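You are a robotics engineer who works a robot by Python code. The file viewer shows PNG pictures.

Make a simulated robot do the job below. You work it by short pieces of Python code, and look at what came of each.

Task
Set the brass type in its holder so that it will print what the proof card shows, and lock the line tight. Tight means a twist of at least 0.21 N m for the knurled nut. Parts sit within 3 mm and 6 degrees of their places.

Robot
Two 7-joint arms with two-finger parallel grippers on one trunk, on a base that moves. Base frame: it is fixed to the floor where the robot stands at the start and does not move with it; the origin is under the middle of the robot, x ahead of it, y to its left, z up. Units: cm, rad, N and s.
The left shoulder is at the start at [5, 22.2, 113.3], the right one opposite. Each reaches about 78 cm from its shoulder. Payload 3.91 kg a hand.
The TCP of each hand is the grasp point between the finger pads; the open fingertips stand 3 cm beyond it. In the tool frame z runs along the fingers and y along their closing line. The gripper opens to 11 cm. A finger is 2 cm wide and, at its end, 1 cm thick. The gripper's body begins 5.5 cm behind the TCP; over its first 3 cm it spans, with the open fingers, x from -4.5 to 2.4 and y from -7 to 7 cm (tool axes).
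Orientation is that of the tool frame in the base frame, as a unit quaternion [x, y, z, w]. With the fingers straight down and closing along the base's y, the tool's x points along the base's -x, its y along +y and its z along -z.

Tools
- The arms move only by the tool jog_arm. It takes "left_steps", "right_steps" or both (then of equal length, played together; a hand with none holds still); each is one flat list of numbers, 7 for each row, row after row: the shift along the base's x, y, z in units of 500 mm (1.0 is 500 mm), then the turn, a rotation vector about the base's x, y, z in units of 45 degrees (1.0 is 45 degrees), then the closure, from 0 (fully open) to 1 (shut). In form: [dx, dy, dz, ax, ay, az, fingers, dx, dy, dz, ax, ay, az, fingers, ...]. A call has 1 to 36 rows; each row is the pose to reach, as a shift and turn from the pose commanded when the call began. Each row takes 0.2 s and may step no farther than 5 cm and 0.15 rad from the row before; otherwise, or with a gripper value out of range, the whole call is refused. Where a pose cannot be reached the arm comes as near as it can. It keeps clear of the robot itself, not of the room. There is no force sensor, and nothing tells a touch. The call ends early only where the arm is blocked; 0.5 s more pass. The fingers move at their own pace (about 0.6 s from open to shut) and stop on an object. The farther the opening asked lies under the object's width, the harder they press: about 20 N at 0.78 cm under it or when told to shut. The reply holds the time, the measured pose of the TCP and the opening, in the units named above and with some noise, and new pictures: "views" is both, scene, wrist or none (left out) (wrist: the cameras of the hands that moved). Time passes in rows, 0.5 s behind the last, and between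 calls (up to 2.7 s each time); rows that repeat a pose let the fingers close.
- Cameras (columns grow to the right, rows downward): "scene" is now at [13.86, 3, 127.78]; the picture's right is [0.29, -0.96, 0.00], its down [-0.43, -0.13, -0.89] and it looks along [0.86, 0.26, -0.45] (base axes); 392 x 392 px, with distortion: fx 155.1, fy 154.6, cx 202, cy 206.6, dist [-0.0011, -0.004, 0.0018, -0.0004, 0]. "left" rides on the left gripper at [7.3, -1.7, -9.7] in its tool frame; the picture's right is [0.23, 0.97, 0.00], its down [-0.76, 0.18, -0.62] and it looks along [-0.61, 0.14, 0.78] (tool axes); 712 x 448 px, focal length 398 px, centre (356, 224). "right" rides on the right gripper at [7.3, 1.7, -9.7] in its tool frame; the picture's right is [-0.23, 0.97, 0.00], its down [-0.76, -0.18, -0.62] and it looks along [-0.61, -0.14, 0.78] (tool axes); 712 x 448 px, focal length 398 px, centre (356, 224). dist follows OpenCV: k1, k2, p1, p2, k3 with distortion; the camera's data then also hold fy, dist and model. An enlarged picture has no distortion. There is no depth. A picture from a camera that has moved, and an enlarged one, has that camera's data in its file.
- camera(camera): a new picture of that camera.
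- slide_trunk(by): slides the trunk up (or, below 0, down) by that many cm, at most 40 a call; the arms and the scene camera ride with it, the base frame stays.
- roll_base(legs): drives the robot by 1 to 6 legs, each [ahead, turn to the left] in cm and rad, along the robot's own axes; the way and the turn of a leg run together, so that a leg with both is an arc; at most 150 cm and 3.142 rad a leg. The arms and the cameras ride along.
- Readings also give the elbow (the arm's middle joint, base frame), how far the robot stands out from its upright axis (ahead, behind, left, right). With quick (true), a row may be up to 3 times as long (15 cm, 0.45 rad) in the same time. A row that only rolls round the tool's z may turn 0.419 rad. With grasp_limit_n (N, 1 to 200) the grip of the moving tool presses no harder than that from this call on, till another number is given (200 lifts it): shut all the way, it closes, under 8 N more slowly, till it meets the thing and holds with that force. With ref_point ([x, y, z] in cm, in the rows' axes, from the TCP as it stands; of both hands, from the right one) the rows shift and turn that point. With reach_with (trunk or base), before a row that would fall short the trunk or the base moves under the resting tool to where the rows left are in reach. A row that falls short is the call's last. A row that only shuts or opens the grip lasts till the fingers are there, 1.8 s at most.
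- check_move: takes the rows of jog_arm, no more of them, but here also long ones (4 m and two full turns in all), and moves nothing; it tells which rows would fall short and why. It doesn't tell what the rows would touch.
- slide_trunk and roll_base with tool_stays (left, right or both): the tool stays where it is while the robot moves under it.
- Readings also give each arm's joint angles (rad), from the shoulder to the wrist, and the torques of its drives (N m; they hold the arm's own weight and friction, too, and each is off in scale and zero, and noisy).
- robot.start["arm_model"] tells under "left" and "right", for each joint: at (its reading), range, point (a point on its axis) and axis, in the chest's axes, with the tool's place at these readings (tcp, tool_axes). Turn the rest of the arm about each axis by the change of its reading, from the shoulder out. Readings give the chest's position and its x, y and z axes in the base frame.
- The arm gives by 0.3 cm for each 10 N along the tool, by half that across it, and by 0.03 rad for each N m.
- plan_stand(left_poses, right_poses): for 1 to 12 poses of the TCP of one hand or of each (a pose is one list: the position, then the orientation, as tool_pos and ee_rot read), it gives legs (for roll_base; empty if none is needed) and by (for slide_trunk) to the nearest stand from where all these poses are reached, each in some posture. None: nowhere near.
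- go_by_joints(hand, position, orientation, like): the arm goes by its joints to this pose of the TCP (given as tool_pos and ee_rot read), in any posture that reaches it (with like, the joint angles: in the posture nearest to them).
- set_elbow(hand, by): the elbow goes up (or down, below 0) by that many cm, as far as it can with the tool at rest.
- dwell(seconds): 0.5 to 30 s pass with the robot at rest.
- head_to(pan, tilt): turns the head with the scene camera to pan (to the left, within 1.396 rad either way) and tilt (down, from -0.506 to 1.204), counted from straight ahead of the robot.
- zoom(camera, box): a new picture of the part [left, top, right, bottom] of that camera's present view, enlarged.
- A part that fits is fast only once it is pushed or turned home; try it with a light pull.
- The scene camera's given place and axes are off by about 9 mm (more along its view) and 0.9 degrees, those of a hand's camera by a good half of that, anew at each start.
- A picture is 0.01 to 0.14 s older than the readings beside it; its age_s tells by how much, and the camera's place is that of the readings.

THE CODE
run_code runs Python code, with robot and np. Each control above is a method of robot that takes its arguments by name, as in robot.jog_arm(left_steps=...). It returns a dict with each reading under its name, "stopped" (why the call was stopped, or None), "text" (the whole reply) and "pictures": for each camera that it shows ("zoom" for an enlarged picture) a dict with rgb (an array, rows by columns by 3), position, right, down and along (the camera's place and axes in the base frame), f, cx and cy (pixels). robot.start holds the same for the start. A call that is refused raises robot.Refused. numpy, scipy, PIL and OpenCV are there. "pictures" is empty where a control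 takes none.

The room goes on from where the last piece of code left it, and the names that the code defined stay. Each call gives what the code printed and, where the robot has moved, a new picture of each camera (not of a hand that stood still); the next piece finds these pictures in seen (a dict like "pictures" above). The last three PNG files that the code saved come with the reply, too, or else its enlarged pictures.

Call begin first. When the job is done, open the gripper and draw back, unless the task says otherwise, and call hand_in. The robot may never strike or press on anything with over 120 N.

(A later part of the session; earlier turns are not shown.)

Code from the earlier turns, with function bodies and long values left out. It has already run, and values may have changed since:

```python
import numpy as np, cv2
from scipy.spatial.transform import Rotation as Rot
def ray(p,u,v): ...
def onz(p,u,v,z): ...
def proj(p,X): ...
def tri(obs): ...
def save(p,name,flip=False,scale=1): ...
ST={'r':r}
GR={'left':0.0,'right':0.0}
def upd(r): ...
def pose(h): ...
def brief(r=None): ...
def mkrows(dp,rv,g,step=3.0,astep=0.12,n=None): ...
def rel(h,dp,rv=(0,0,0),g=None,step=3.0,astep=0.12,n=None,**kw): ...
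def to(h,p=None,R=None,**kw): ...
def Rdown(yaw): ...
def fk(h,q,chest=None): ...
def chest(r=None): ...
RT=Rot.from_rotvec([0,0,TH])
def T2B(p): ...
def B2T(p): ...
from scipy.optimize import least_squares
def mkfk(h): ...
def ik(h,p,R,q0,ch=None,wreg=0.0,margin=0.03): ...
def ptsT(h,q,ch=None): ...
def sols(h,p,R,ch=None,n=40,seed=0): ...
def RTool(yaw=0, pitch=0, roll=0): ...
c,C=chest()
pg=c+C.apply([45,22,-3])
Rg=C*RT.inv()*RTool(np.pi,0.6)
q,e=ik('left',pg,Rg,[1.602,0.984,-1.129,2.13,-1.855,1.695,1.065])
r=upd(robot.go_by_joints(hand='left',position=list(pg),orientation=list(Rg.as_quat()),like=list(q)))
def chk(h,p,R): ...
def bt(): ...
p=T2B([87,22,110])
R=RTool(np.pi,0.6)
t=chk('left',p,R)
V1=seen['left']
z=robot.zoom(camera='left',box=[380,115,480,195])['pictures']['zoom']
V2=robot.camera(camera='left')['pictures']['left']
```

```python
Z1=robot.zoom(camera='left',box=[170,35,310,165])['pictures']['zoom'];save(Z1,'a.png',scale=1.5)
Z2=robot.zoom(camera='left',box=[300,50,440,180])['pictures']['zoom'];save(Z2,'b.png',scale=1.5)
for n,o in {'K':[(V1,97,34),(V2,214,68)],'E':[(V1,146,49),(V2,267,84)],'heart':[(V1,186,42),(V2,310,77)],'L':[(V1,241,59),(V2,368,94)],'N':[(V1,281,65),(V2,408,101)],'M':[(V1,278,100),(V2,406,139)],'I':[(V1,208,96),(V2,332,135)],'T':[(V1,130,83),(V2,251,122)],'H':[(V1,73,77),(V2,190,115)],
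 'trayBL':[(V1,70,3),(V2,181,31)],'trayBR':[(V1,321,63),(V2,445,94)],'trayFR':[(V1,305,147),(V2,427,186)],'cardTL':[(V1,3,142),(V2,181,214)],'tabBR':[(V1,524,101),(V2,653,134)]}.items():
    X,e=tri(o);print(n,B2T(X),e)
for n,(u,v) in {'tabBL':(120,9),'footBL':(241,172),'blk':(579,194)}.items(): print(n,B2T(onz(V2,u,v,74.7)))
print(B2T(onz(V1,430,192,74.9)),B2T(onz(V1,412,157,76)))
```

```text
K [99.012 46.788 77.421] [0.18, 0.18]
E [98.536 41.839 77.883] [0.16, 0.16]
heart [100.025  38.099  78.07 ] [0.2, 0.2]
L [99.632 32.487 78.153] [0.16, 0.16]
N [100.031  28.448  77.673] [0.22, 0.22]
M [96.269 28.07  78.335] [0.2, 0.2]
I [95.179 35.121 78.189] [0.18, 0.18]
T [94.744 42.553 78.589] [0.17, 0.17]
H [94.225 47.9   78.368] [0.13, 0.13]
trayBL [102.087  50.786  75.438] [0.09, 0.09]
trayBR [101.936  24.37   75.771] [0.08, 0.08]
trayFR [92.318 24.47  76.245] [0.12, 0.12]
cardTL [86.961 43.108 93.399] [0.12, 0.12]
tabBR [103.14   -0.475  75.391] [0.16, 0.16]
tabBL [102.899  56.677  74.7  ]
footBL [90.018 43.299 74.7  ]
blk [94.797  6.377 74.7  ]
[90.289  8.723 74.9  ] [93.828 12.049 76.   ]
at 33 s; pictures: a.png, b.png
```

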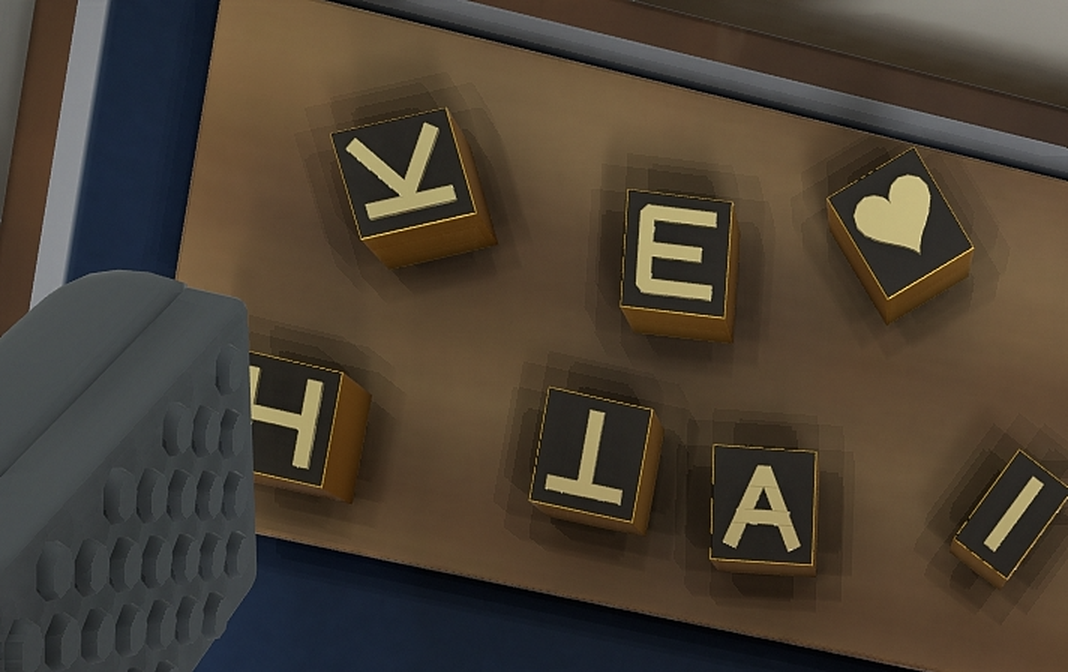

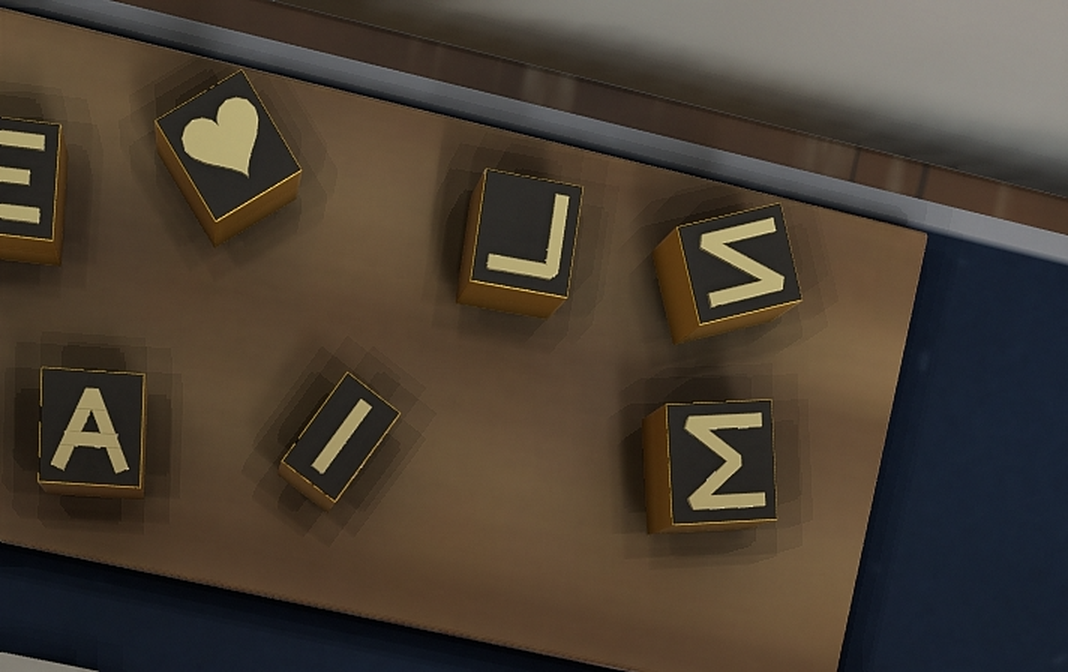

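```python
VIEWS=[]
def snap(name=None,cam='left'):
    r=robot.camera(camera=cam);p=r['pictures'][cam];p['name']=name;p['tool']=pose(cam);VIEWS.append(p);return p
def go(p,R,h='left',**kw):
    t=chk(h,T2B(p),R)
    if 'every row' not in t: print('NOT OK',p,t); return None
    return to(h,T2B(p),R,**kw)
V1['name']='v1';V2['name']='v2';VIEWS+= [V1,V2]
for i,(p,R) in enumerate([([92,28,102],RTool(np.pi,0.6)),([92,16,102],RTool(np.pi,0.55)),([88,28,104],RTool(np.pi+0.7,0.45)),([88,26,104],RTool(np.pi,0.6)),([86,34,104],RTool(np.pi-0.7,0.55))]):
    if go(p,R) is None: continue
    bt();v=snap('t%d'%i)
ims=[v['rgb'] for v in VIEWS[2:]]
def sheet(ims,name,cols=2):
    ims=list(ims)
    while len(ims)%cols: ims.append(np.zeros_like(ims[0]))
    save(np.vstack([np.hstack(ims[i:i+cols]) for i in range(0,len(ims),cols)]),name)
sheet(ims,'a.png')
```

```text
left T [ 91.84   28.133 101.84 ] w 11.01 elbT [ 53.871  35.78  122.99 ] q [1.248, 1.719, -1.449, 1.56, -1.787, 0.819, 0.469] t 34.5
left T [ 91.932  15.958 102.19 ] w 11.01 elbT [ 58.76   33.141 121.33 ] q [1.25, 1.515, -1.358, 1.712, -2.009, 1.068, 0.834] t 36.0
left T [ 88.208  28.027 103.96 ] w 11.01 elbT [ 52.274  36.131 123.57 ] q [1.255, 1.78, -1.344, 1.63, -1.684, 1.061, 1.108] t 37.8
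left T [ 87.893  25.992 104.03 ] w 11.01 elbT [ 50.767  36.57  124.16 ] q [1.194, 1.838, -1.335, 1.787, -1.829, 0.902, 0.593] t 39.5
left T [ 86.076  34.069 103.91 ] w 11.01 elbT [ 48.06   37.534 125.46 ] q [1.161, 1.95, -1.372, 1.634, -1.564, 0.838, -0.449] t 41.1
at 41 s; pictures: scene, left, a.png
```

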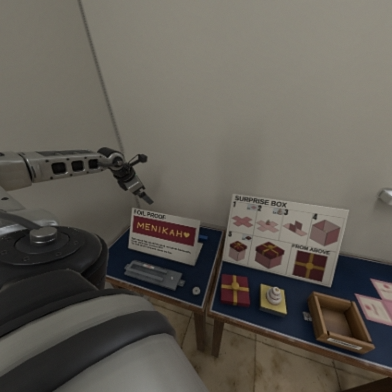

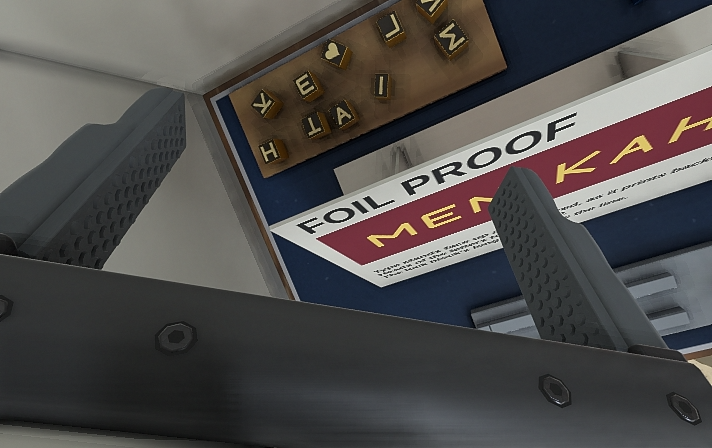

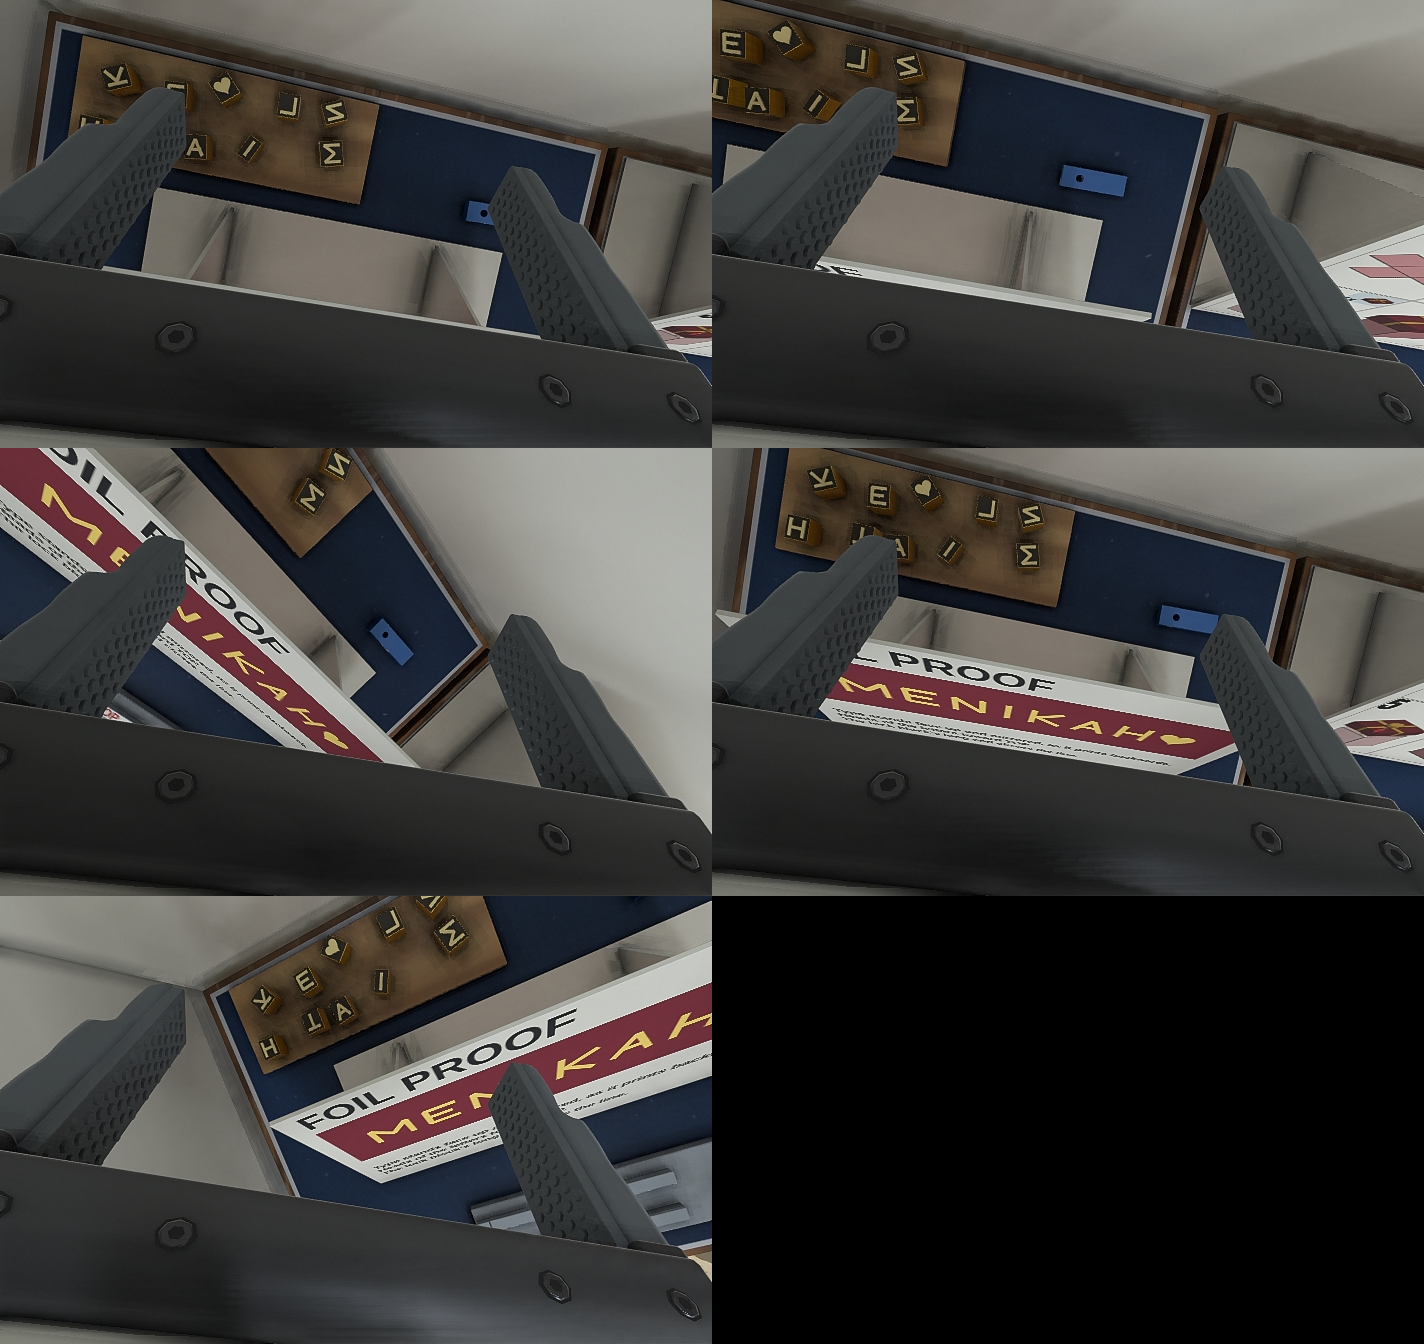

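```python
n0=len(VIEWS)
go([76,24,104],RTool(np.pi,0.5));bt();snap('h0')
for i,(p,R) in enumerate([([72,22,96],RTool(np.pi,0.2)),([68,14,93],RTool(np.pi-0.9,0.0)),([68,18,93],RTool(np.pi/2,0.0)),([68,22,93],RTool(0.7,0.0)),([68,22,92],RTool(0,0.0))]):
    if go(p,R) is None: continue
    bt();v=snap('h%d'%(i+1))
sheet([v['rgb'] for v in VIEWS[n0:]],'a.png')
```

```text
left T [ 75.966  23.968 103.92 ] w 11.01 elbT [ 42.473  37.73  127.28 ] q [1.171, 2.15, -1.368, 2.218, -1.813, 0.93, 0.731] t 42.8
left T [71.874 22.006 96.02 ] w 11.01 elbT [ 46.856  37.591 126.38 ] q [1.094, 1.997, -1.501, 2.182, -1.78, 1.014, 0.782] t 43.9
left T [68.118 14.038 93.12 ] w 11.01 elbT [ 53.368  35.877 123.75 ] q [0.984, 1.754, -1.421, 2.251, -1.763, 1.176, 0.141] t 45.9
left T [68.015 17.888 93.03 ] w 11.01 elbT [ 50.464  36.744 125.21 ] q [0.911, 1.881, -1.393, 2.225, -1.702, 1.094, -0.674] t 47.5
left T [67.964 22.088 92.92 ] w 11.01 elbT [ 48.638  36.673 127.34 ] q [0.852, 1.979, -1.405, 2.162, -1.625, 1.0, -1.717] t 49.4
left T [67.961 21.974 92.02 ] w 11.01 elbT [ 49.231  36.914 127.1  ] q [0.841, 1.955, -1.428, 2.15, -1.653, 0.974, -2.391] t 51.0
at 51 s; pictures: scene, left, a.png
```

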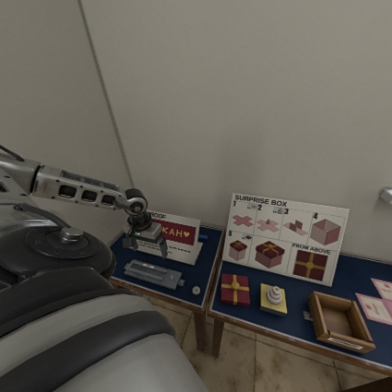

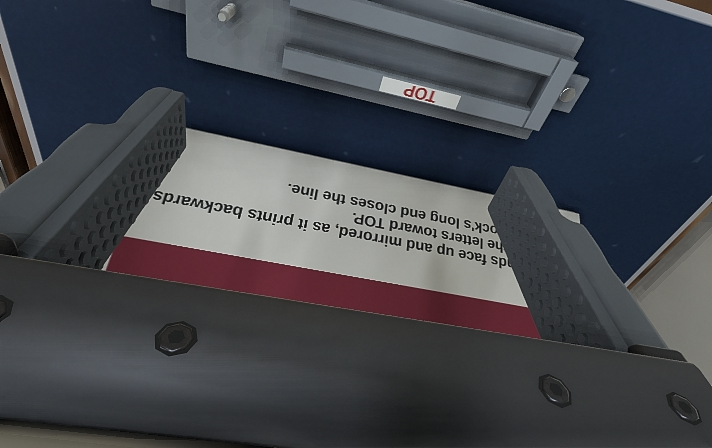

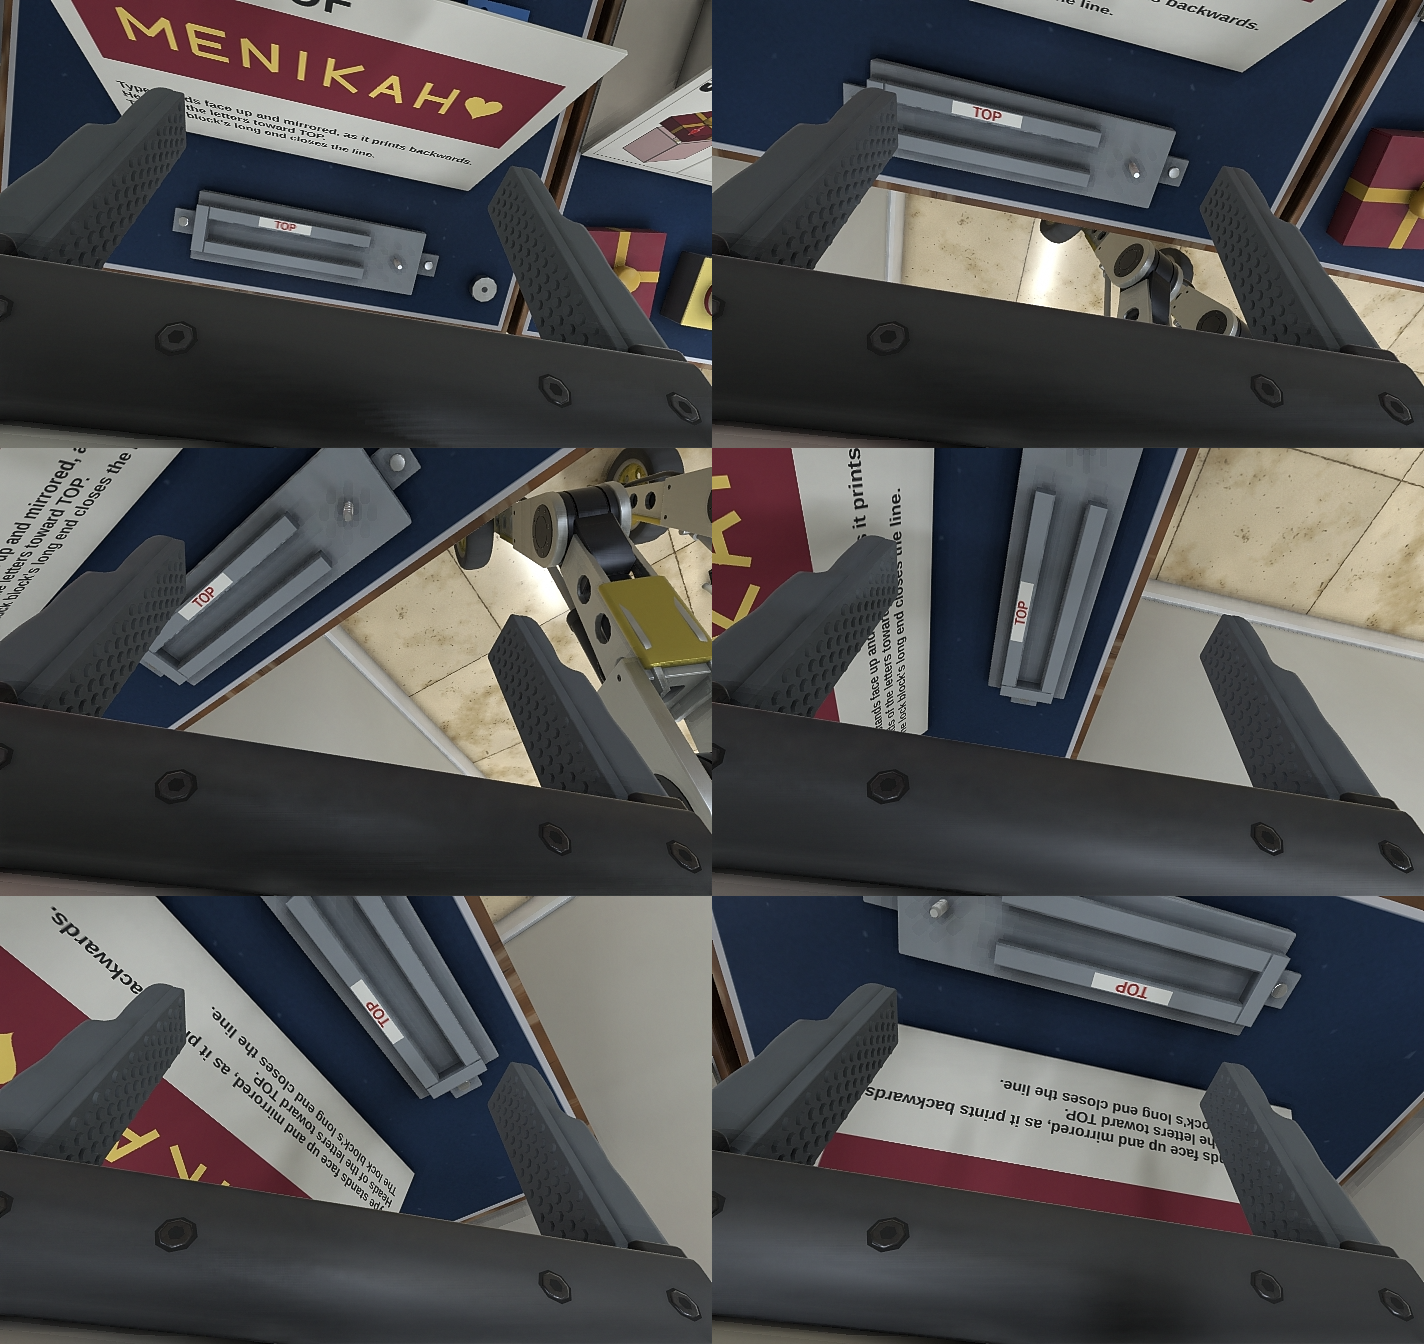

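```python
CAL={'left':np.zeros(6),'right':np.zeros(6)}
def cam(p,x=None,h='left'):
    # corrected camera in table frame: returns C, M (cols right,down,along)
    x=CAL[h] if x is None else x
    M=np.array([p['right'],p['down'],p['along']],float).T
    U,_,Vt=np.linalg.svd(M);M=U@Vt
    C=np.array(p['position'],float)+M@x[3:6]
    M=M@cv2.Rodrigues(np.array(x[:3],float))[0]
    Ri=RT.inv().as_matrix()
    return Ri@C,Ri@M
def pj(p,X,x=None,h='left'):
    C,M=cam(p,x,h);q=(np.array(X,float)-C)@M
    return np.stack([p['cx']+p['f']*q[...,0]/q[...,2],p['cy']+p['f']*q[...,1]/q[...,2]],-1)
def rayT(p,u,v,h='left'):
    C,M=cam(p,None,h);d=M@np.array([(u-p['cx'])/p['f'],(v-p['cy'])/p['f'],1]);return C,d/np.linalg.norm(d)
def oz(p,u,v,z,h='left'):
    o,d=rayT(p,u,v,h);return o+d*(z-o[2])/d[2]
def triT(obs,h='left'):
    A=np.zeros((3,3));b=np.zeros(3);R=[]
    for p,u,v in obs:
        o,d=rayT(p,u,v,h);M=np.eye(3)-np.outer(d,d);A+=M;b+=M@o;R.append((o,M))
    X=np.linalg.solve(A,b)
    return X,[round(float(np.linalg.norm(M@(X-o))),3) for o,M in R]
MASK=np.full((448,712),255,np.uint8)
cv2.fillPoly(MASK,[np.array([[0,175],[75,118],[115,115],[148,82],[190,86],[191,152],[110,266],[535,331],[484,205],[508,161],[538,163],[562,208],[590,222],[665,338],[712,360],[712,448],[0,448]])],0)
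PIX=0.5  # pixel centre offset: array index = coordinate - PIX
def ortho(p,O,ex,ey,w,h,s,mask=False,hand='left'):
    j,i=np.meshgrid(np.arange(int(w*s)),np.arange(int(h*s)))
    X=np.array(O,float)+(j[...,None]+.5)/s*np.array(ex,float)+(i[...,None]+.5)/s*np.array(ey,float)
    uv=(pj(p,X,None,hand)-PIX).astype(np.float32)
    im=cv2.remap(p['rgb'],uv[...,0],uv[...,1],cv2.INTER_CUBIC)
    if mask: return im,cv2.remap(MASK,uv[...,0],uv[...,1],cv2.INTER_NEAREST)
    return im
def tracks(plane,refs,rad=1.2,half=0.9,s=20,nf=40):
    O,ex,ey,w,h=plane;O=np.array(O,float);ex=np.array(ex,float);ey=np.array(ey,float)
    ims=[ortho(v,O,ex,ey,w,h,s,True) for v in VIEWS];G=[cv2.GaussianBlur(cv2.cvtColor(i,cv2.COLOR_RGB2GRAY),(0,0),1.2) for i,m in ims]
    H=int(half*s);Rr=int(rad*s);out=[]
    for ref in refs:
        k=[v['name'] for v in VIEWS].index(ref)
        m=cv2.erode(ims[k][1],np.ones((2*H+3,2*H+3),np.uint8),borderValue=0)
        F=cv2.goodFeaturesToTrack(G[k],nf,0.15,H,mask=m,blockSize=9)
        for x,y in F[:,0].astype(int):
            T=G[k][y-H:y+H+1,x-H:x+H+1];ob=[]
            for n,g in enumerate(G):
                x0=max(0,x-H-Rr);y0=max(0,y-H-Rr);W=g[y0:y+H+Rr+1,x0:x+H+Rr+1]
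                c=cv2.matchTemplate(W,T,cv2.TM_CCOEFF_NORMED);_,mx,_,(a,b)=cv2.minMaxLoc(c)
                if mx<0.85 or a in(0,c.shape[1]-1) or b in(0,c.shape[0]-1):continue
                if ims[n][1][y0+b:y0+b+2*H+1,x0+a:x0+a+2*H+1].min()==0:continue
                da=.5*(c[b,a-1]-c[b,a+1])/(c[b,a-1]-2*mx+c[b,a+1]);db=.5*(c[b-1,a]-c[b+1,a])/(c[b-1,a]-2*mx+c[b+1,a])
                X=O+(x0+a+da+H+.5)/s*ex+(y0+b+db+H+.5)/s*ey
                ob.append((n,*pj(VIEWS[n],X)))
            if len(ob)>=3: out.append(ob)
    return out
cu=np.array([86.5-75.7,0,93.3-74.8]);cl=np.linalg.norm(cu);cu/=cl
PL={'card':([86.5,44,93.3],[0,-1,0],-cu,37,21),'tray':([104,53,78],[0,-1,0],[-1,0,0],30,14),'top':([73,32,77.3],[0,-1,0],[-1,0,0],14,9)}
def alltracks(rad):
    return tracks(PL['card'],['h0','h5','t4'],rad)+tracks(PL['tray'],['v2'],rad,half=0.8,nf=25)+tracks(PL['top'],['h1'],rad,half=0.7,nf=4)
def ba(TR):
    def res(x,ret=False):
        cs=[cam(v,x) for v in VIEWS];o=[];Xs=[]
        for ob in TR:
            A=np.zeros((3,3));b=np.zeros(3)
            for n,u,v in ob:
                C,M=cs[n];d=M@np.array([(u-356)/398.4,(v-224)/398.4,1]);d/=np.linalg.norm(d);Q=np.eye(3)-np.outer(d,d);A+=Q;b+=Q@C
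            X=np.linalg.solve(A,b);Xs.append(X)
            for n,u,v in ob:
                C,M=cs[n];q=(X-C)@M;o+=[356+398.4*q[0]/q[2]-u,224+398.4*q[1]/q[2]-v]
        return (np.array(o),np.array(Xs)) if ret else np.array(o)
    s=least_squares(res,CAL['left'],loss='soft_l1',f_scale=0.5,x_scale=[.01]*3+[.5]*3)
    o,Xs=res(s.x,True);print(len(TR),len(o),'x',s.x,'med',np.median(abs(o)),'before',np.median(abs(res(CAL['left']))),'sd',np.sqrt(np.diag(np.linalg.inv(s.jac.T@s.jac)))*0.5)
    CAL['left']=s.x;return o,Xs
TR=alltracks(1.5);o,Xs=ba(TR)
TR=alltracks(0.8);o,Xs=ba(TR)
idx=np.repeat([n for ob in TR for n,_,_ in ob],2)
for n,v in enumerate(VIEWS):print(v['name'],(idx==n).sum()//2,np.median(abs(o[idx==n])).round(2) if (idx==n).any() else None)
print(Xs[-26:])
```

```text
93 838 x [-0.013 -0.005 -0.008  0.32   0.066  0.711] med 0.3701860414134899 before 1.496361806864968 sd [0.001 0.001 0.    0.024 0.039 0.031]
131 1256 x [-0.014 -0.004 -0.007  0.27  -0.022  0.843] med 0.3140744744445527 before 0.34796756729559775 sd [0.001 0.001 0.    0.021 0.034 0.018]
v1 61 0.55
v2 52 0.54
t0 17 0.58
t1 16 0.27
t2 40 0.52
t3 55 0.46
t4 78 0.3
h0 91 0.17
h1 9 0.12
h2 36 0.48
h3 32 0.37
h4 69 0.25
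h5 72 0.12
[[97.372 41.787 77.598]
 [99.349 28.897 77.649]
 [95.582 27.685 77.647]
 [98.267 31.67  77.599]
 [96.486 27.184 77.652]
 [98.127 32.753 77.563]
 [96.091 28.476 77.62 ]
 [98.436 40.781 77.565]
 [94.345 39.294 77.63 ]
 [94.742 28.176 77.586]
 [99.617 31.667 77.603]
 [97.178 40.677 77.562]
 [98.226 41.935 77.594]
 [99.947 27.702 77.659]
 [97.898 45.249 77.339]
 [99.053 45.887 77.233]
 [95.012 26.745 77.722]
 [98.333 28.668 77.69 ]
 [98.234 46.385 77.259]
 [93.79  35.114 77.424]
 [95.324 34.496 77.562]
 [93.031 38.591 77.617]
 [69.382 25.898 76.895]
 [69.031 27.162 76.872]
 [69.576 24.144 76.869]
 [69.629 28.882 76.852]]
at 51 s; pictures: none, as the robot has not moved
```

```python
def ba2(TR,usef=True,sp=0.04,sr=0.001):
    nv=len(VIEWS)
    ti=np.array([t for t,ob in enumerate(TR) for _ in ob]);vi=np.array([n for ob in TR for n,_,_ in ob]);uv=np.array([[u,v] for ob in TR for _,u,v in ob])
    def res(y,ret=False):
        f=398.4*(1+y[6]*usef);cs=[cam(v,y[:6]+y[7+6*n:13+6*n]) for n,v in enumerate(VIEWS)]
        C=np.array([c for c,m in cs])[vi];M=np.array([m for c,m in cs])[vi]
        d=np.einsum('nij,nj->ni',M,np.c_[(uv-[356,224])/f,np.ones(len(uv))]);d/=np.linalg.norm(d,axis=1)[:,None]
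        Q=np.eye(3)-d[:,:,None]*d[:,None,:];A=np.zeros((len(TR),3,3));b=np.zeros((len(TR),3));np.add.at(A,ti,Q);np.add.at(b,ti,np.einsum('nij,nj->ni',Q,C))
        X=np.linalg.solve(A,b[...,None])[...,0];q=np.einsum('ni,nij->nj',X[ti]-C,M)
        e=(np.array([356,224])+f*q[:,:2]/q[:,2:]-uv).ravel()
        if ret:return e,X
        e=np.sign(e)*np.sqrt(2*0.3**2*(np.sqrt(1+(e/0.3)**2)-1))
        return np.r_[e/0.25,(y[7:].reshape(-1,6)/([sr]*3+[sp]*3)).ravel(),y[6]/0.02]
    s=least_squares(res,np.r_[CAL['left'],np.zeros(1+6*nv)],x_scale='jac')
    e,X=res(s.x,True);print('x',s.x[:7].round(4),'med',np.median(abs(e)),'sd',np.sqrt(np.diag(np.linalg.inv(s.jac.T@s.jac)))[:7].round(4))
    return s.x,X
y,X=ba2(TR,True);print(y[7:].reshape(-1,6))
y0,X=ba2(TR,False)
print(X[-26:,2])
for v in VIEWS[2:]:
    p,R=v['tool'];print(R.inv().apply(v['position']-p),R.inv().apply(v['along']))
```

```text
x [-0.01  -0.004 -0.005  0.256  0.059  0.861 -0.   ] med 0.024747074311875394 sd [0.001 0.001 0.001 0.025 0.068 0.084 0.001]
[[-0.001  0.    -0.    -0.038  0.07   0.005]
 [ 0.001  0.     0.002  0.039 -0.052  0.101]
 [-0.    -0.001 -0.    -0.043  0.014  0.017]
 [ 0.    -0.     0.    -0.004 -0.008  0.001]
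 [ 0.001  0.001 -0.001  0.01  -0.055 -0.045]
 [ 0.    -0.    -0.001  0.036 -0.06  -0.048]
 [-0.    -0.001 -0.     0.036 -0.021  0.022]
 [-0.    -0.     0.001  0.021  0.072 -0.054]
 [-0.     0.    -0.     0.008  0.021  0.002]
 [-0.     0.001  0.    -0.017 -0.017  0.09 ]
 [ 0.    -0.    -0.001 -0.026  0.028 -0.041]
 [-0.    -0.     0.    -0.01   0.018 -0.037]
 [ 0.     0.    -0.    -0.012 -0.009 -0.013]]
x [-0.01  -0.004 -0.005  0.256  0.059  0.86   0.   ] med 0.02481569303884612 sd [0.001 0.001 0.001 0.025 0.068 0.083 0.02 ]
[77.765 77.765 77.734 77.733 77.743 77.702 77.72  77.736 77.747 77.67  77.747 77.723 77.768 77.772 77.727 77.755 77.744 77.727 77.776 77.7   77.692
 77.725 76.87  76.867 76.852 76.843]
[ 7.372 -1.586 -9.716] [-0.605  0.14   0.784]
[ 7.303 -1.723 -9.621] [-0.605  0.143  0.783]
[ 7.227 -1.754 -9.743] [-0.607  0.141  0.782]
[ 7.246 -1.716 -9.723] [-0.606  0.142  0.783]
[ 7.269 -1.716 -9.708] [-0.608  0.141  0.781]
[ 7.308 -1.754 -9.713] [-0.607  0.14   0.782]
[ 7.405 -1.735 -9.713] [-0.606  0.141  0.783]
[ 7.489 -1.61  -9.801] [-0.608  0.14   0.781]
[ 7.343 -1.669 -9.556] [-0.609  0.142  0.781]
[ 7.269 -1.707 -9.68 ] [-0.607  0.141  0.782]
[ 7.229 -1.635 -9.684] [-0.606  0.14   0.783]
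at 51 s; pictures: none, as the robot has not moved
```

```python
CAL['left']=y0[:6].copy()
for n,v in enumerate(VIEWS): v['dx']=y0[7+6*n:13+6*n].copy()
def cam(p,x=None,h='left'):
    x=CAL[h]+p.get('dx',0) if x is None else x
    M=np.array([p['right'],p['down'],p['along']],float).T
    U,_,Vt=np.linalg.svd(M);M=U@Vt
    C=np.array(p['position'],float)+M@x[3:6]
    M=M@cv2.Rodrigues(np.array(x[:3],float))[0]
    Ri=RT.inv().as_matrix()
    return Ri@C,Ri@M
XTR=X.copy()
go([70,10,104],Rot.from_rotvec([0,0,0.6])*RTool(0,0.45));bt();W1=robot.camera(camera='left')['pictures']['left']
go([70,38,104],Rot.from_rotvec([0,0,0.2])*RTool(0,0.45));bt();W2=robot.camera(camera='left')['pictures']['left']
sheet([W1['rgb'],W2['rgb']],'a.png',1)
```

```text
left T [ 70.141  10.011 103.99 ] w 11.01 elbT [ 57.748  33.631 120.55 ] q [1.004, 1.564, -0.979, 2.505, -1.96, 1.787, -1.148] t 52.9
NOT OK [70, 38, 104] left hand would fall short: row 2 (row 2: joint 4 at its end (1 is at the shoulder); short by 2.8 cm and 0.035 rad; another posture of the arm reaches the last pose; with reach_with the robot looks for a place from which the rows are in reach)
left T [ 70.141  10.011 103.99 ] w 11.01 elbT [ 57.748  33.631 120.55 ] q [1.004, 1.564, -0.979, 2.505, -1.96, 1.787, -1.148] t 52.9
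at 53 s; pictures: scene, left, a.png
```

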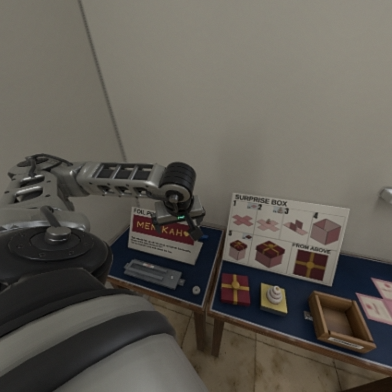

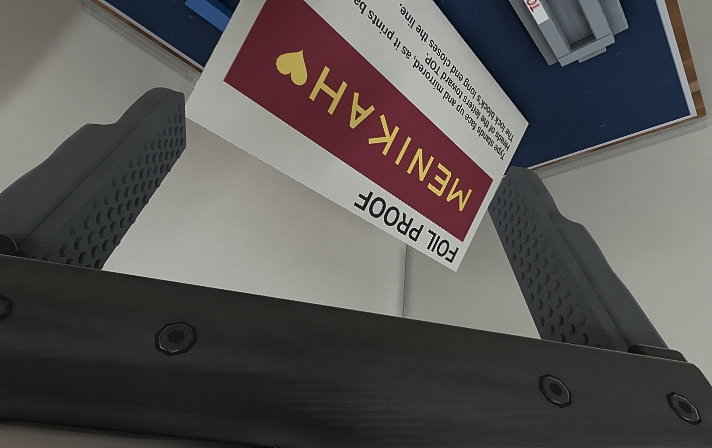

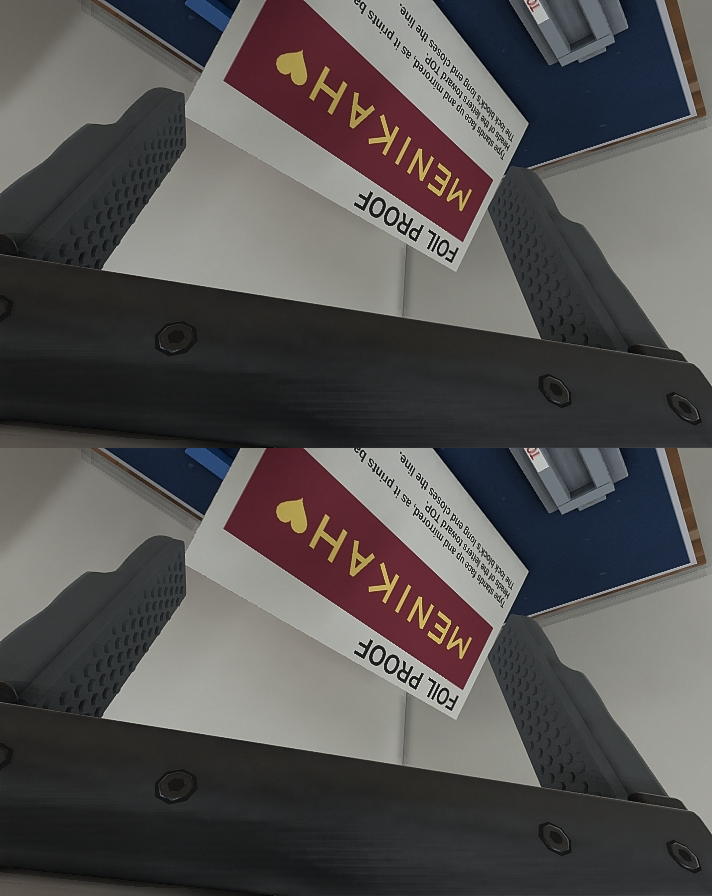

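```python
go([75,20,106],Rot.from_rotvec([0,0,0.5])*RTool(0,0.3));bt()
go([76,38,106],Rot.from_rotvec([0,0,0.3])*RTool(0,0.3));bt();W2=robot.camera(camera='left')['pictures']['left']
save(W2,'a.png')
FING=[]
for g in (0.4,0.7,1.0):
    r=rel('left',[0,0,0],g=g);z=robot.zoom(camera='left',box=[200,60,480,236])['pictures']['zoom'];FING.append((r['left_gripper_width'],z,robot.camera(camera='left')['pictures']['left']));print(r['left_gripper_width'],z['f'],z['cx'],z['cy'],z['along']-FING[-1][2]['along'])
sheet([f[1]['rgb'] for f in FING],'b.png',1)
```

```text
left T [ 75.013  20.005 105.99 ] w 11.01 elbT [ 48.824  36.879 125.79 ] q [1.073, 1.925, -1.059, 2.203, -1.705, 1.429, -1.792] t 54.2
left T [ 75.955  38.06  105.98 ] w 11.01 elbT [ 41.817  37.947 127.21 ] q [1.175, 2.164, -1.314, 1.763, -1.501, 1.183, -2.686] t 56.1
6.6 1013.1 396.7 417.3 [0. 0. 0.]
3.28 1013.1 396.7 417.3 [0. 0. 0.]
0.0 1013.1 396.7 417.3 [0. 0. 0.]
at 58 s; pictures: scene, left, a.png, b.png
```

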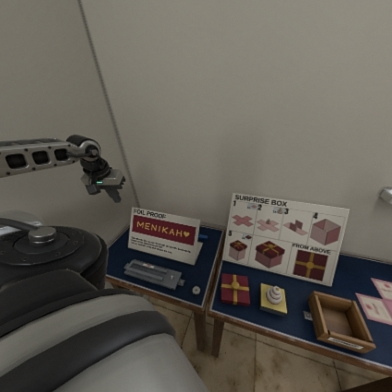

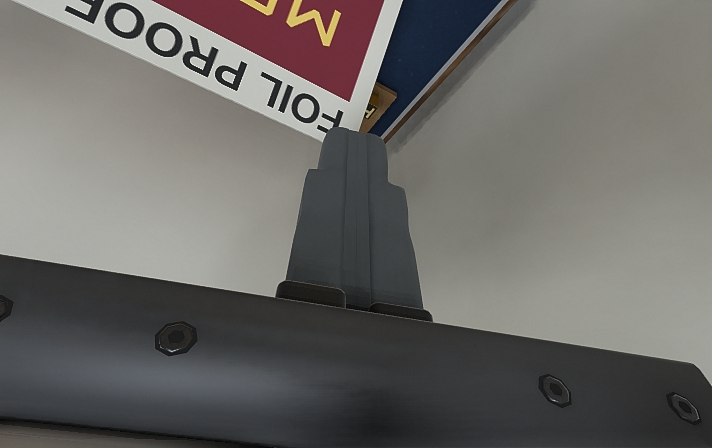

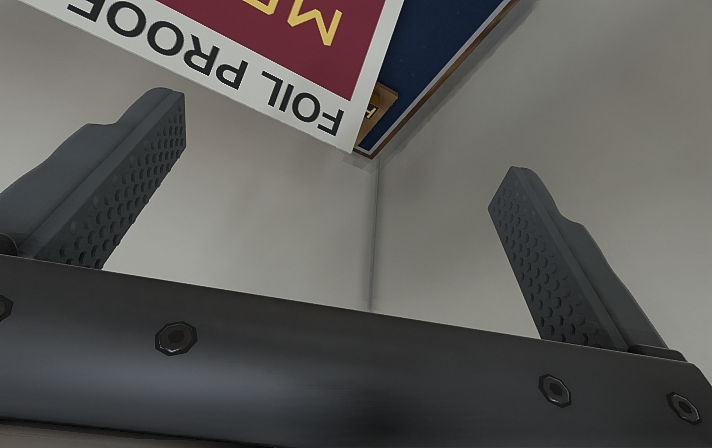

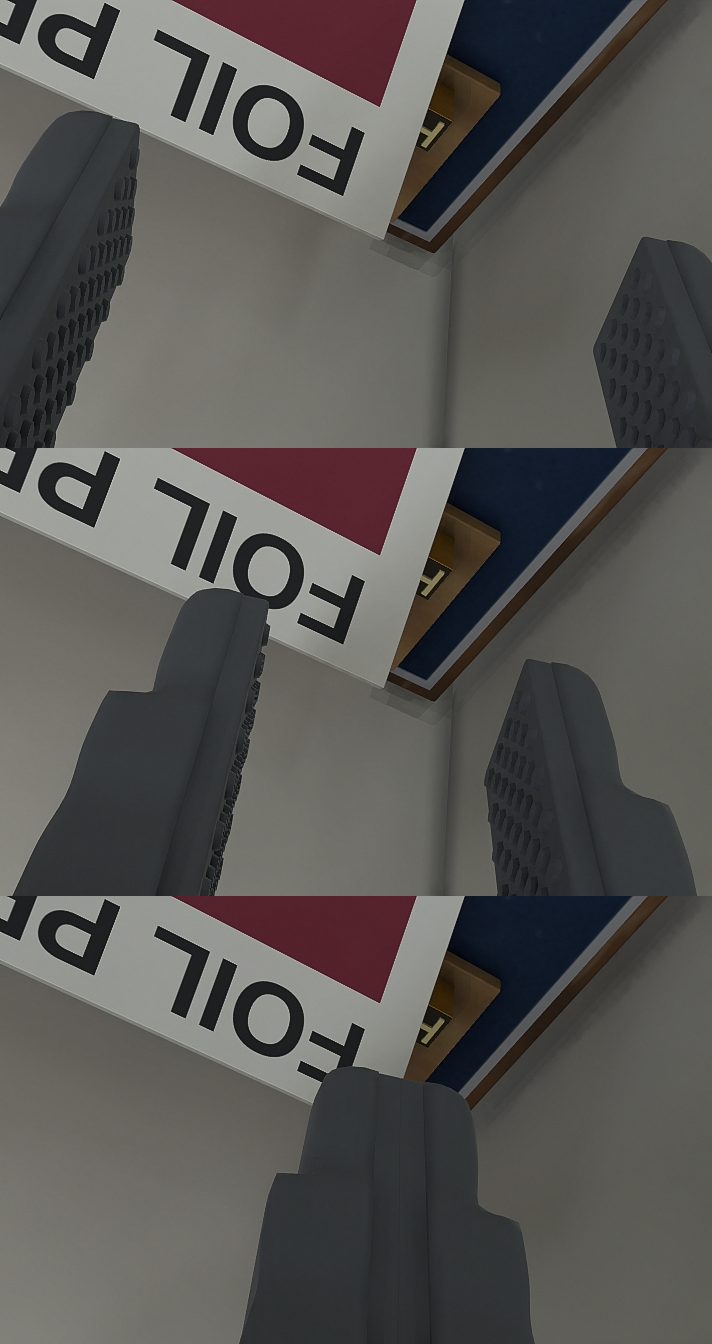

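```python
def bearing(p,pts):
    o,_=rayT(p,*pts[0]);d=np.mean([rayT(p,*q)[1][:2]/np.linalg.norm(rayT(p,*q)[1][:2]) for q in pts],0);print(o,[np.arctan2(*rayT(p,*q)[1][1::-1]).round(4) for q in pts]);return o[:2],d
VN={v['name']:v for v in VIEWS}
bs=[bearing(W1,[(406.5,250),(403.5,312)]),bearing(W2,[(378.5,165),(371.5,308)])]
t=np.linalg.solve(np.array([bs[0][1],-bs[1][1]]).T,bs[1][0]-bs[0][0]);print('corner',bs[0][0]+t[0]*bs[0][1])
# camera in tool frame
Ms=[];Cs=[]
for v in VIEWS[2:]:
    p,R=v['tool'];C,M=cam(v);Cs.append(R.inv().apply(T2B(C)-p));Ms.append(R.inv()*RT*Rot.from_matrix(M))
CT=np.mean(Cs,0);MT=Rot.concatenate(Ms).mean().as_matrix();print(CT,np.std(Cs,0),MT)
def toolray(p,u,v): return MT@np.array([(u-p['cx'])/p['f'],(v-p['cy'])/p['f'],1])
def ony(p,u,v,y): d=toolray(p,u,v);return CT+d*(y-CT[1])/d[1]
def onzt(p,u,v,z): d=toolray(p,u,v);return CT+d*(z-CT[2])/d[2]
for n,o in {'Rnear':[(W2,511,166,5.5),(FING[0][1],642,237,3.3),(FING[1][1],527,211,1.64)],'Rfar':[(W2,488,208,5.5),(FING[0][1],594,350,3.3),(FING[1][1],484,334,1.64)],'Lnear':[(W2,184,93,-5.5),(FING[0][1],138,123,-3.3),(FING[1][1],268,151,-1.64)]}.items():
    A=np.zeros((3,3));b=np.zeros(3)
    for p,u,v,y_ in o:
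        d=toolray(p,u,v);d/=np.linalg.norm(d);Q=np.eye(3)-np.outer(d,d);A+=Q;b+=Q@(CT-[0,y_,0])
    print(n,np.linalg.solve(A,b))
def topmap(p,a1,l1,w,h,z,s,grid=1):
    im=ortho(p,[a1,l1,z],[0,-1,0],[-1,0,0],w,h,s).copy()
    if grid:
        for l in range(int(np.ceil(l1-w)),int(l1)+1):
            x=int(round((l1-l)*s));cv2.line(im,(x,0),(x,8),(0,255,0),1)
            if l%2==0 or s>60:cv2.putText(im,str(l),(x-8,22),0,0.4,(0,255,0),1)
        for a in range(int(np.ceil(a1-h)),int(a1)+1):
            y=int(round((a1-a)*s));cv2.line(im,(0,y),(8,y),(0,255,0),1);cv2.putText(im,str(a),(10,y+4),0,0.4,(0,255,0),1)
    return im
sheet([topmap(VN['v2'],104,52,30,14,77.74,40),topmap(VN['t3'],104,52,30,14,77.74,40)],'a.png',1)
sheet([topmap(VN['h0'],73,38,30,12,76.86,40),topmap(VN['h1'],73,38,30,12,76.86,40),topmap(VN['h5'],73,38,30,12,76.86,40)],'b.png',1)
```

```text
[ 62.53    3.162 109.198] [np.float64(0.8993), np.float64(0.8999)]
[ 67.655  34.08  112.682] [np.float64(0.5297), np.float64(0.5331)]
corner [104.1    55.504]
[ 6.813 -1.312 -9.067] [0.054 0.044 0.053] [[ 0.229 -0.754 -0.616]
 [ 0.973  0.182  0.139]
 [ 0.007 -0.631  0.776]]
Rnear [0.919 0.137 3.251]
Rfar [-0.973  0.104  3.134]
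Lnear [ 0.961 -0.097  3.253]
at 58 s; pictures: a.png, b.png
```

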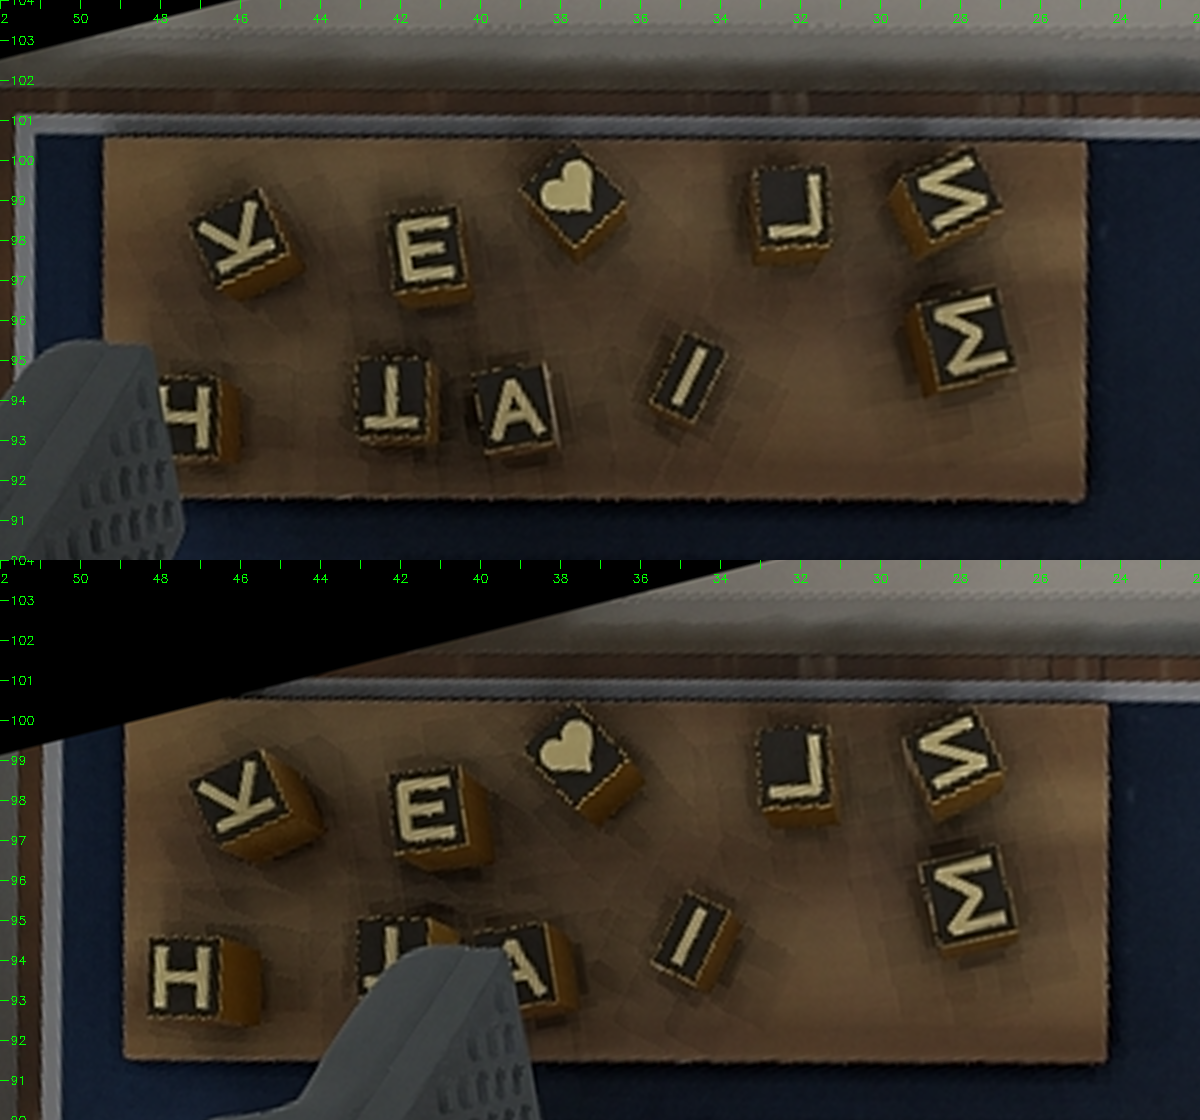

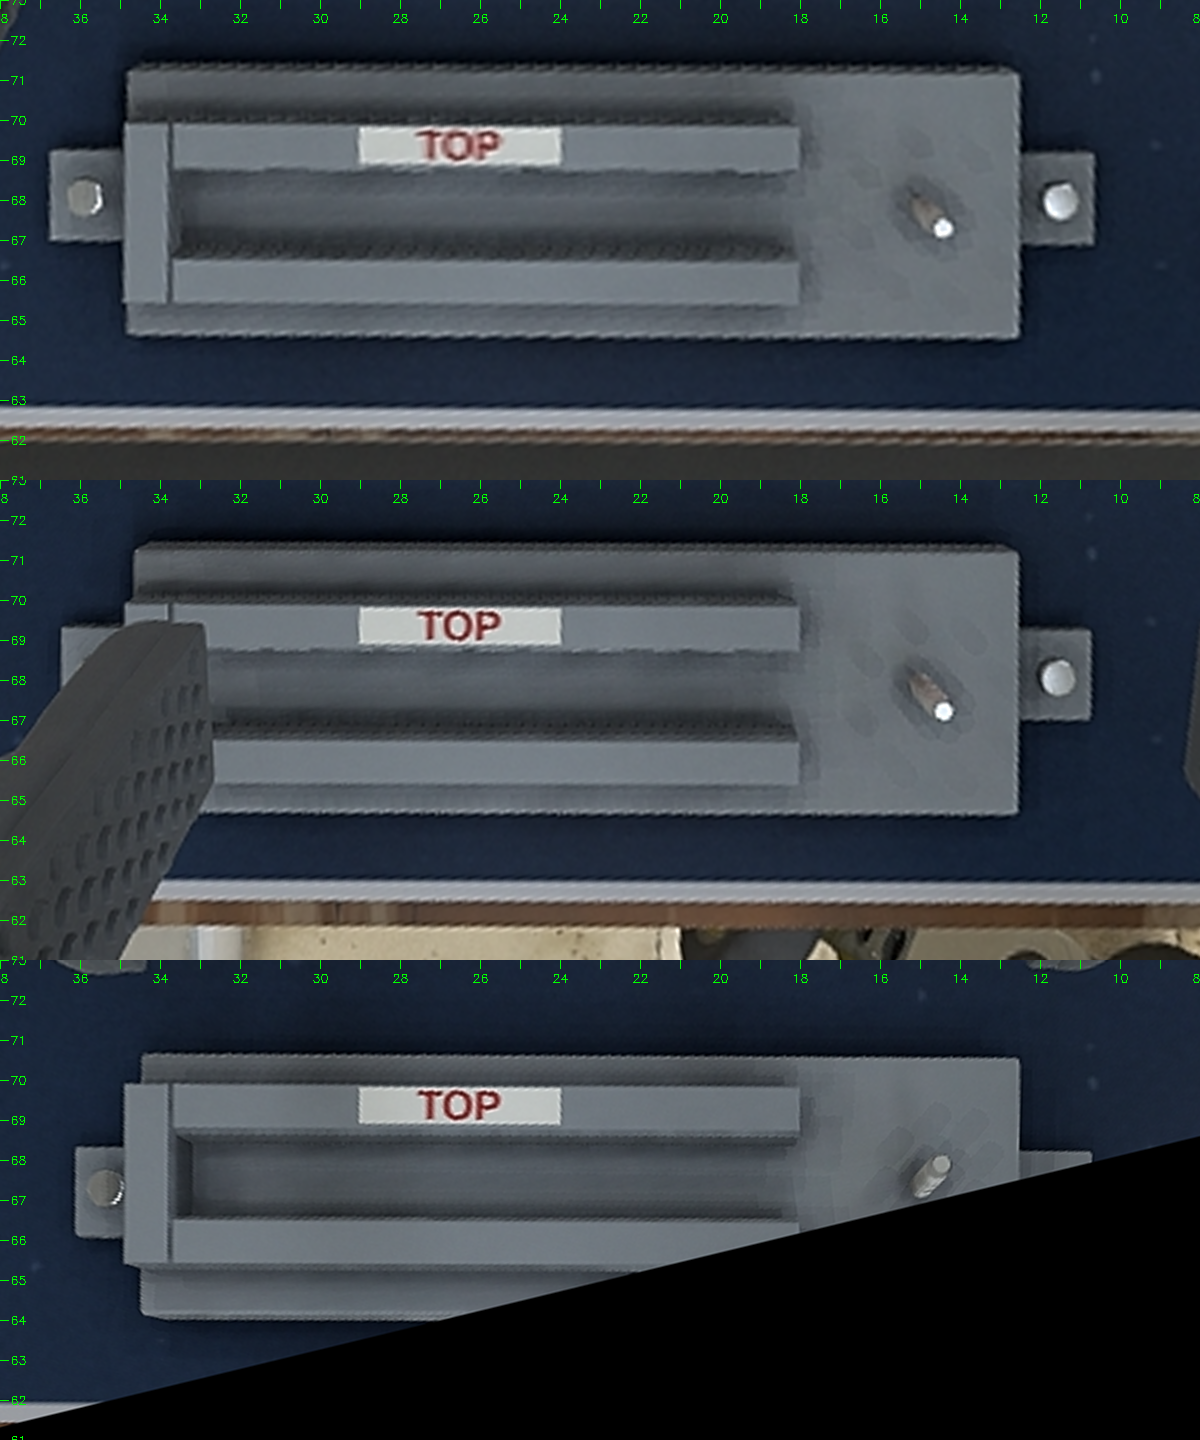

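```python
rel('left',[0,0,0],g=0.7)
go([78,15,112],RTool(0.5,0.1))
hp=B2T(seen['scene']['position']);print(hp)
r=upd(robot.head_to(pan=0.55,tilt=0.15));hp=B2T(r['pictures']['scene']['position']);print(hp)
tp=np.array([78,-8,118.]);bear=np.arctan2(tp[1]-hp[1],tp[0]-hp[0]);print(bear)
HP=[]
def handpic():
    p,R=pose('left');s=robot.camera(camera='scene')['pictures']['scene'];u,v=proj(s,p+R.apply([0,0,-10]))
    z=robot.zoom(camera='scene',box=[int(u-65),int(v-65),int(u+65),int(v+65)])['pictures']['zoom'];z['tool']=(p,R);HP.append(z);return z
if go(tp,RTool(bear+np.pi/2,0)) is not None: bt();handpic()
if go(tp,RTool(bear+np.pi,0)) is not None: bt();handpic()
def handmap(z,ax):
    p,R=z['tool'];s=30
    j,i=np.meshgrid(np.arange(26*s),np.arange(32*s));X=np.zeros(j.shape+(3,));X[...,ax]=j/s-13;X[...,2]=i/s-27
    Xb=p+R.apply(X.reshape(-1,3));q=Xb-z['position'];d=q@z['along']
    u=(z['cx']+z['f']*(q@z['right'])/d).reshape(j.shape).astype(np.float32);v=(z['cy']+z['f']*(q@z['down'])/d).reshape(j.shape).astype(np.float32)
    im=cv2.remap(z['rgb'],u,v,cv2.INTER_CUBIC);im=np.clip(im*1.5,0,255).astype(np.uint8)
    for k in range(-12,13,2):
        cv2.line(im,((k+13)*s,0),((k+13)*s,32*s),(0,200,0),1);cv2.putText(im,str(k),((k+13)*s+2,12),0,0.45,(255,255,0),1)
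    for k in range(-26,5,2):
        cv2.line(im,(0,(k+27)*s),(26*s,(k+27)*s),(0,200,0),1);cv2.putText(im,str(k),(2,(k+27)*s-2),0,0.45,(255,255,0),1)
    return im
sheet([handmap(HP[0],0),handmap(HP[1],1)],'a.png')
```

```text
[ 39.282  -7.444 133.92 ]
[ 40.342  -9.837 138.47 ]
0.04873007712016476
left T [ 78.021  -7.858 118.02 ] w 3.28 elbT [ 69.229  17.828 127.23 ] q [1.848, 0.86, -1.419, 1.613, -1.354, 1.92, -0.208] t 64.6
left T [ 77.96   -8.132 117.86 ] w 3.28 elbT [ 68.158  17.981 129.93 ] q [2.03, 0.857, -1.677, 1.609, -1.255, 1.801, 1.325] t 67.7
at 68 s; pictures: scene, left, a.png
```

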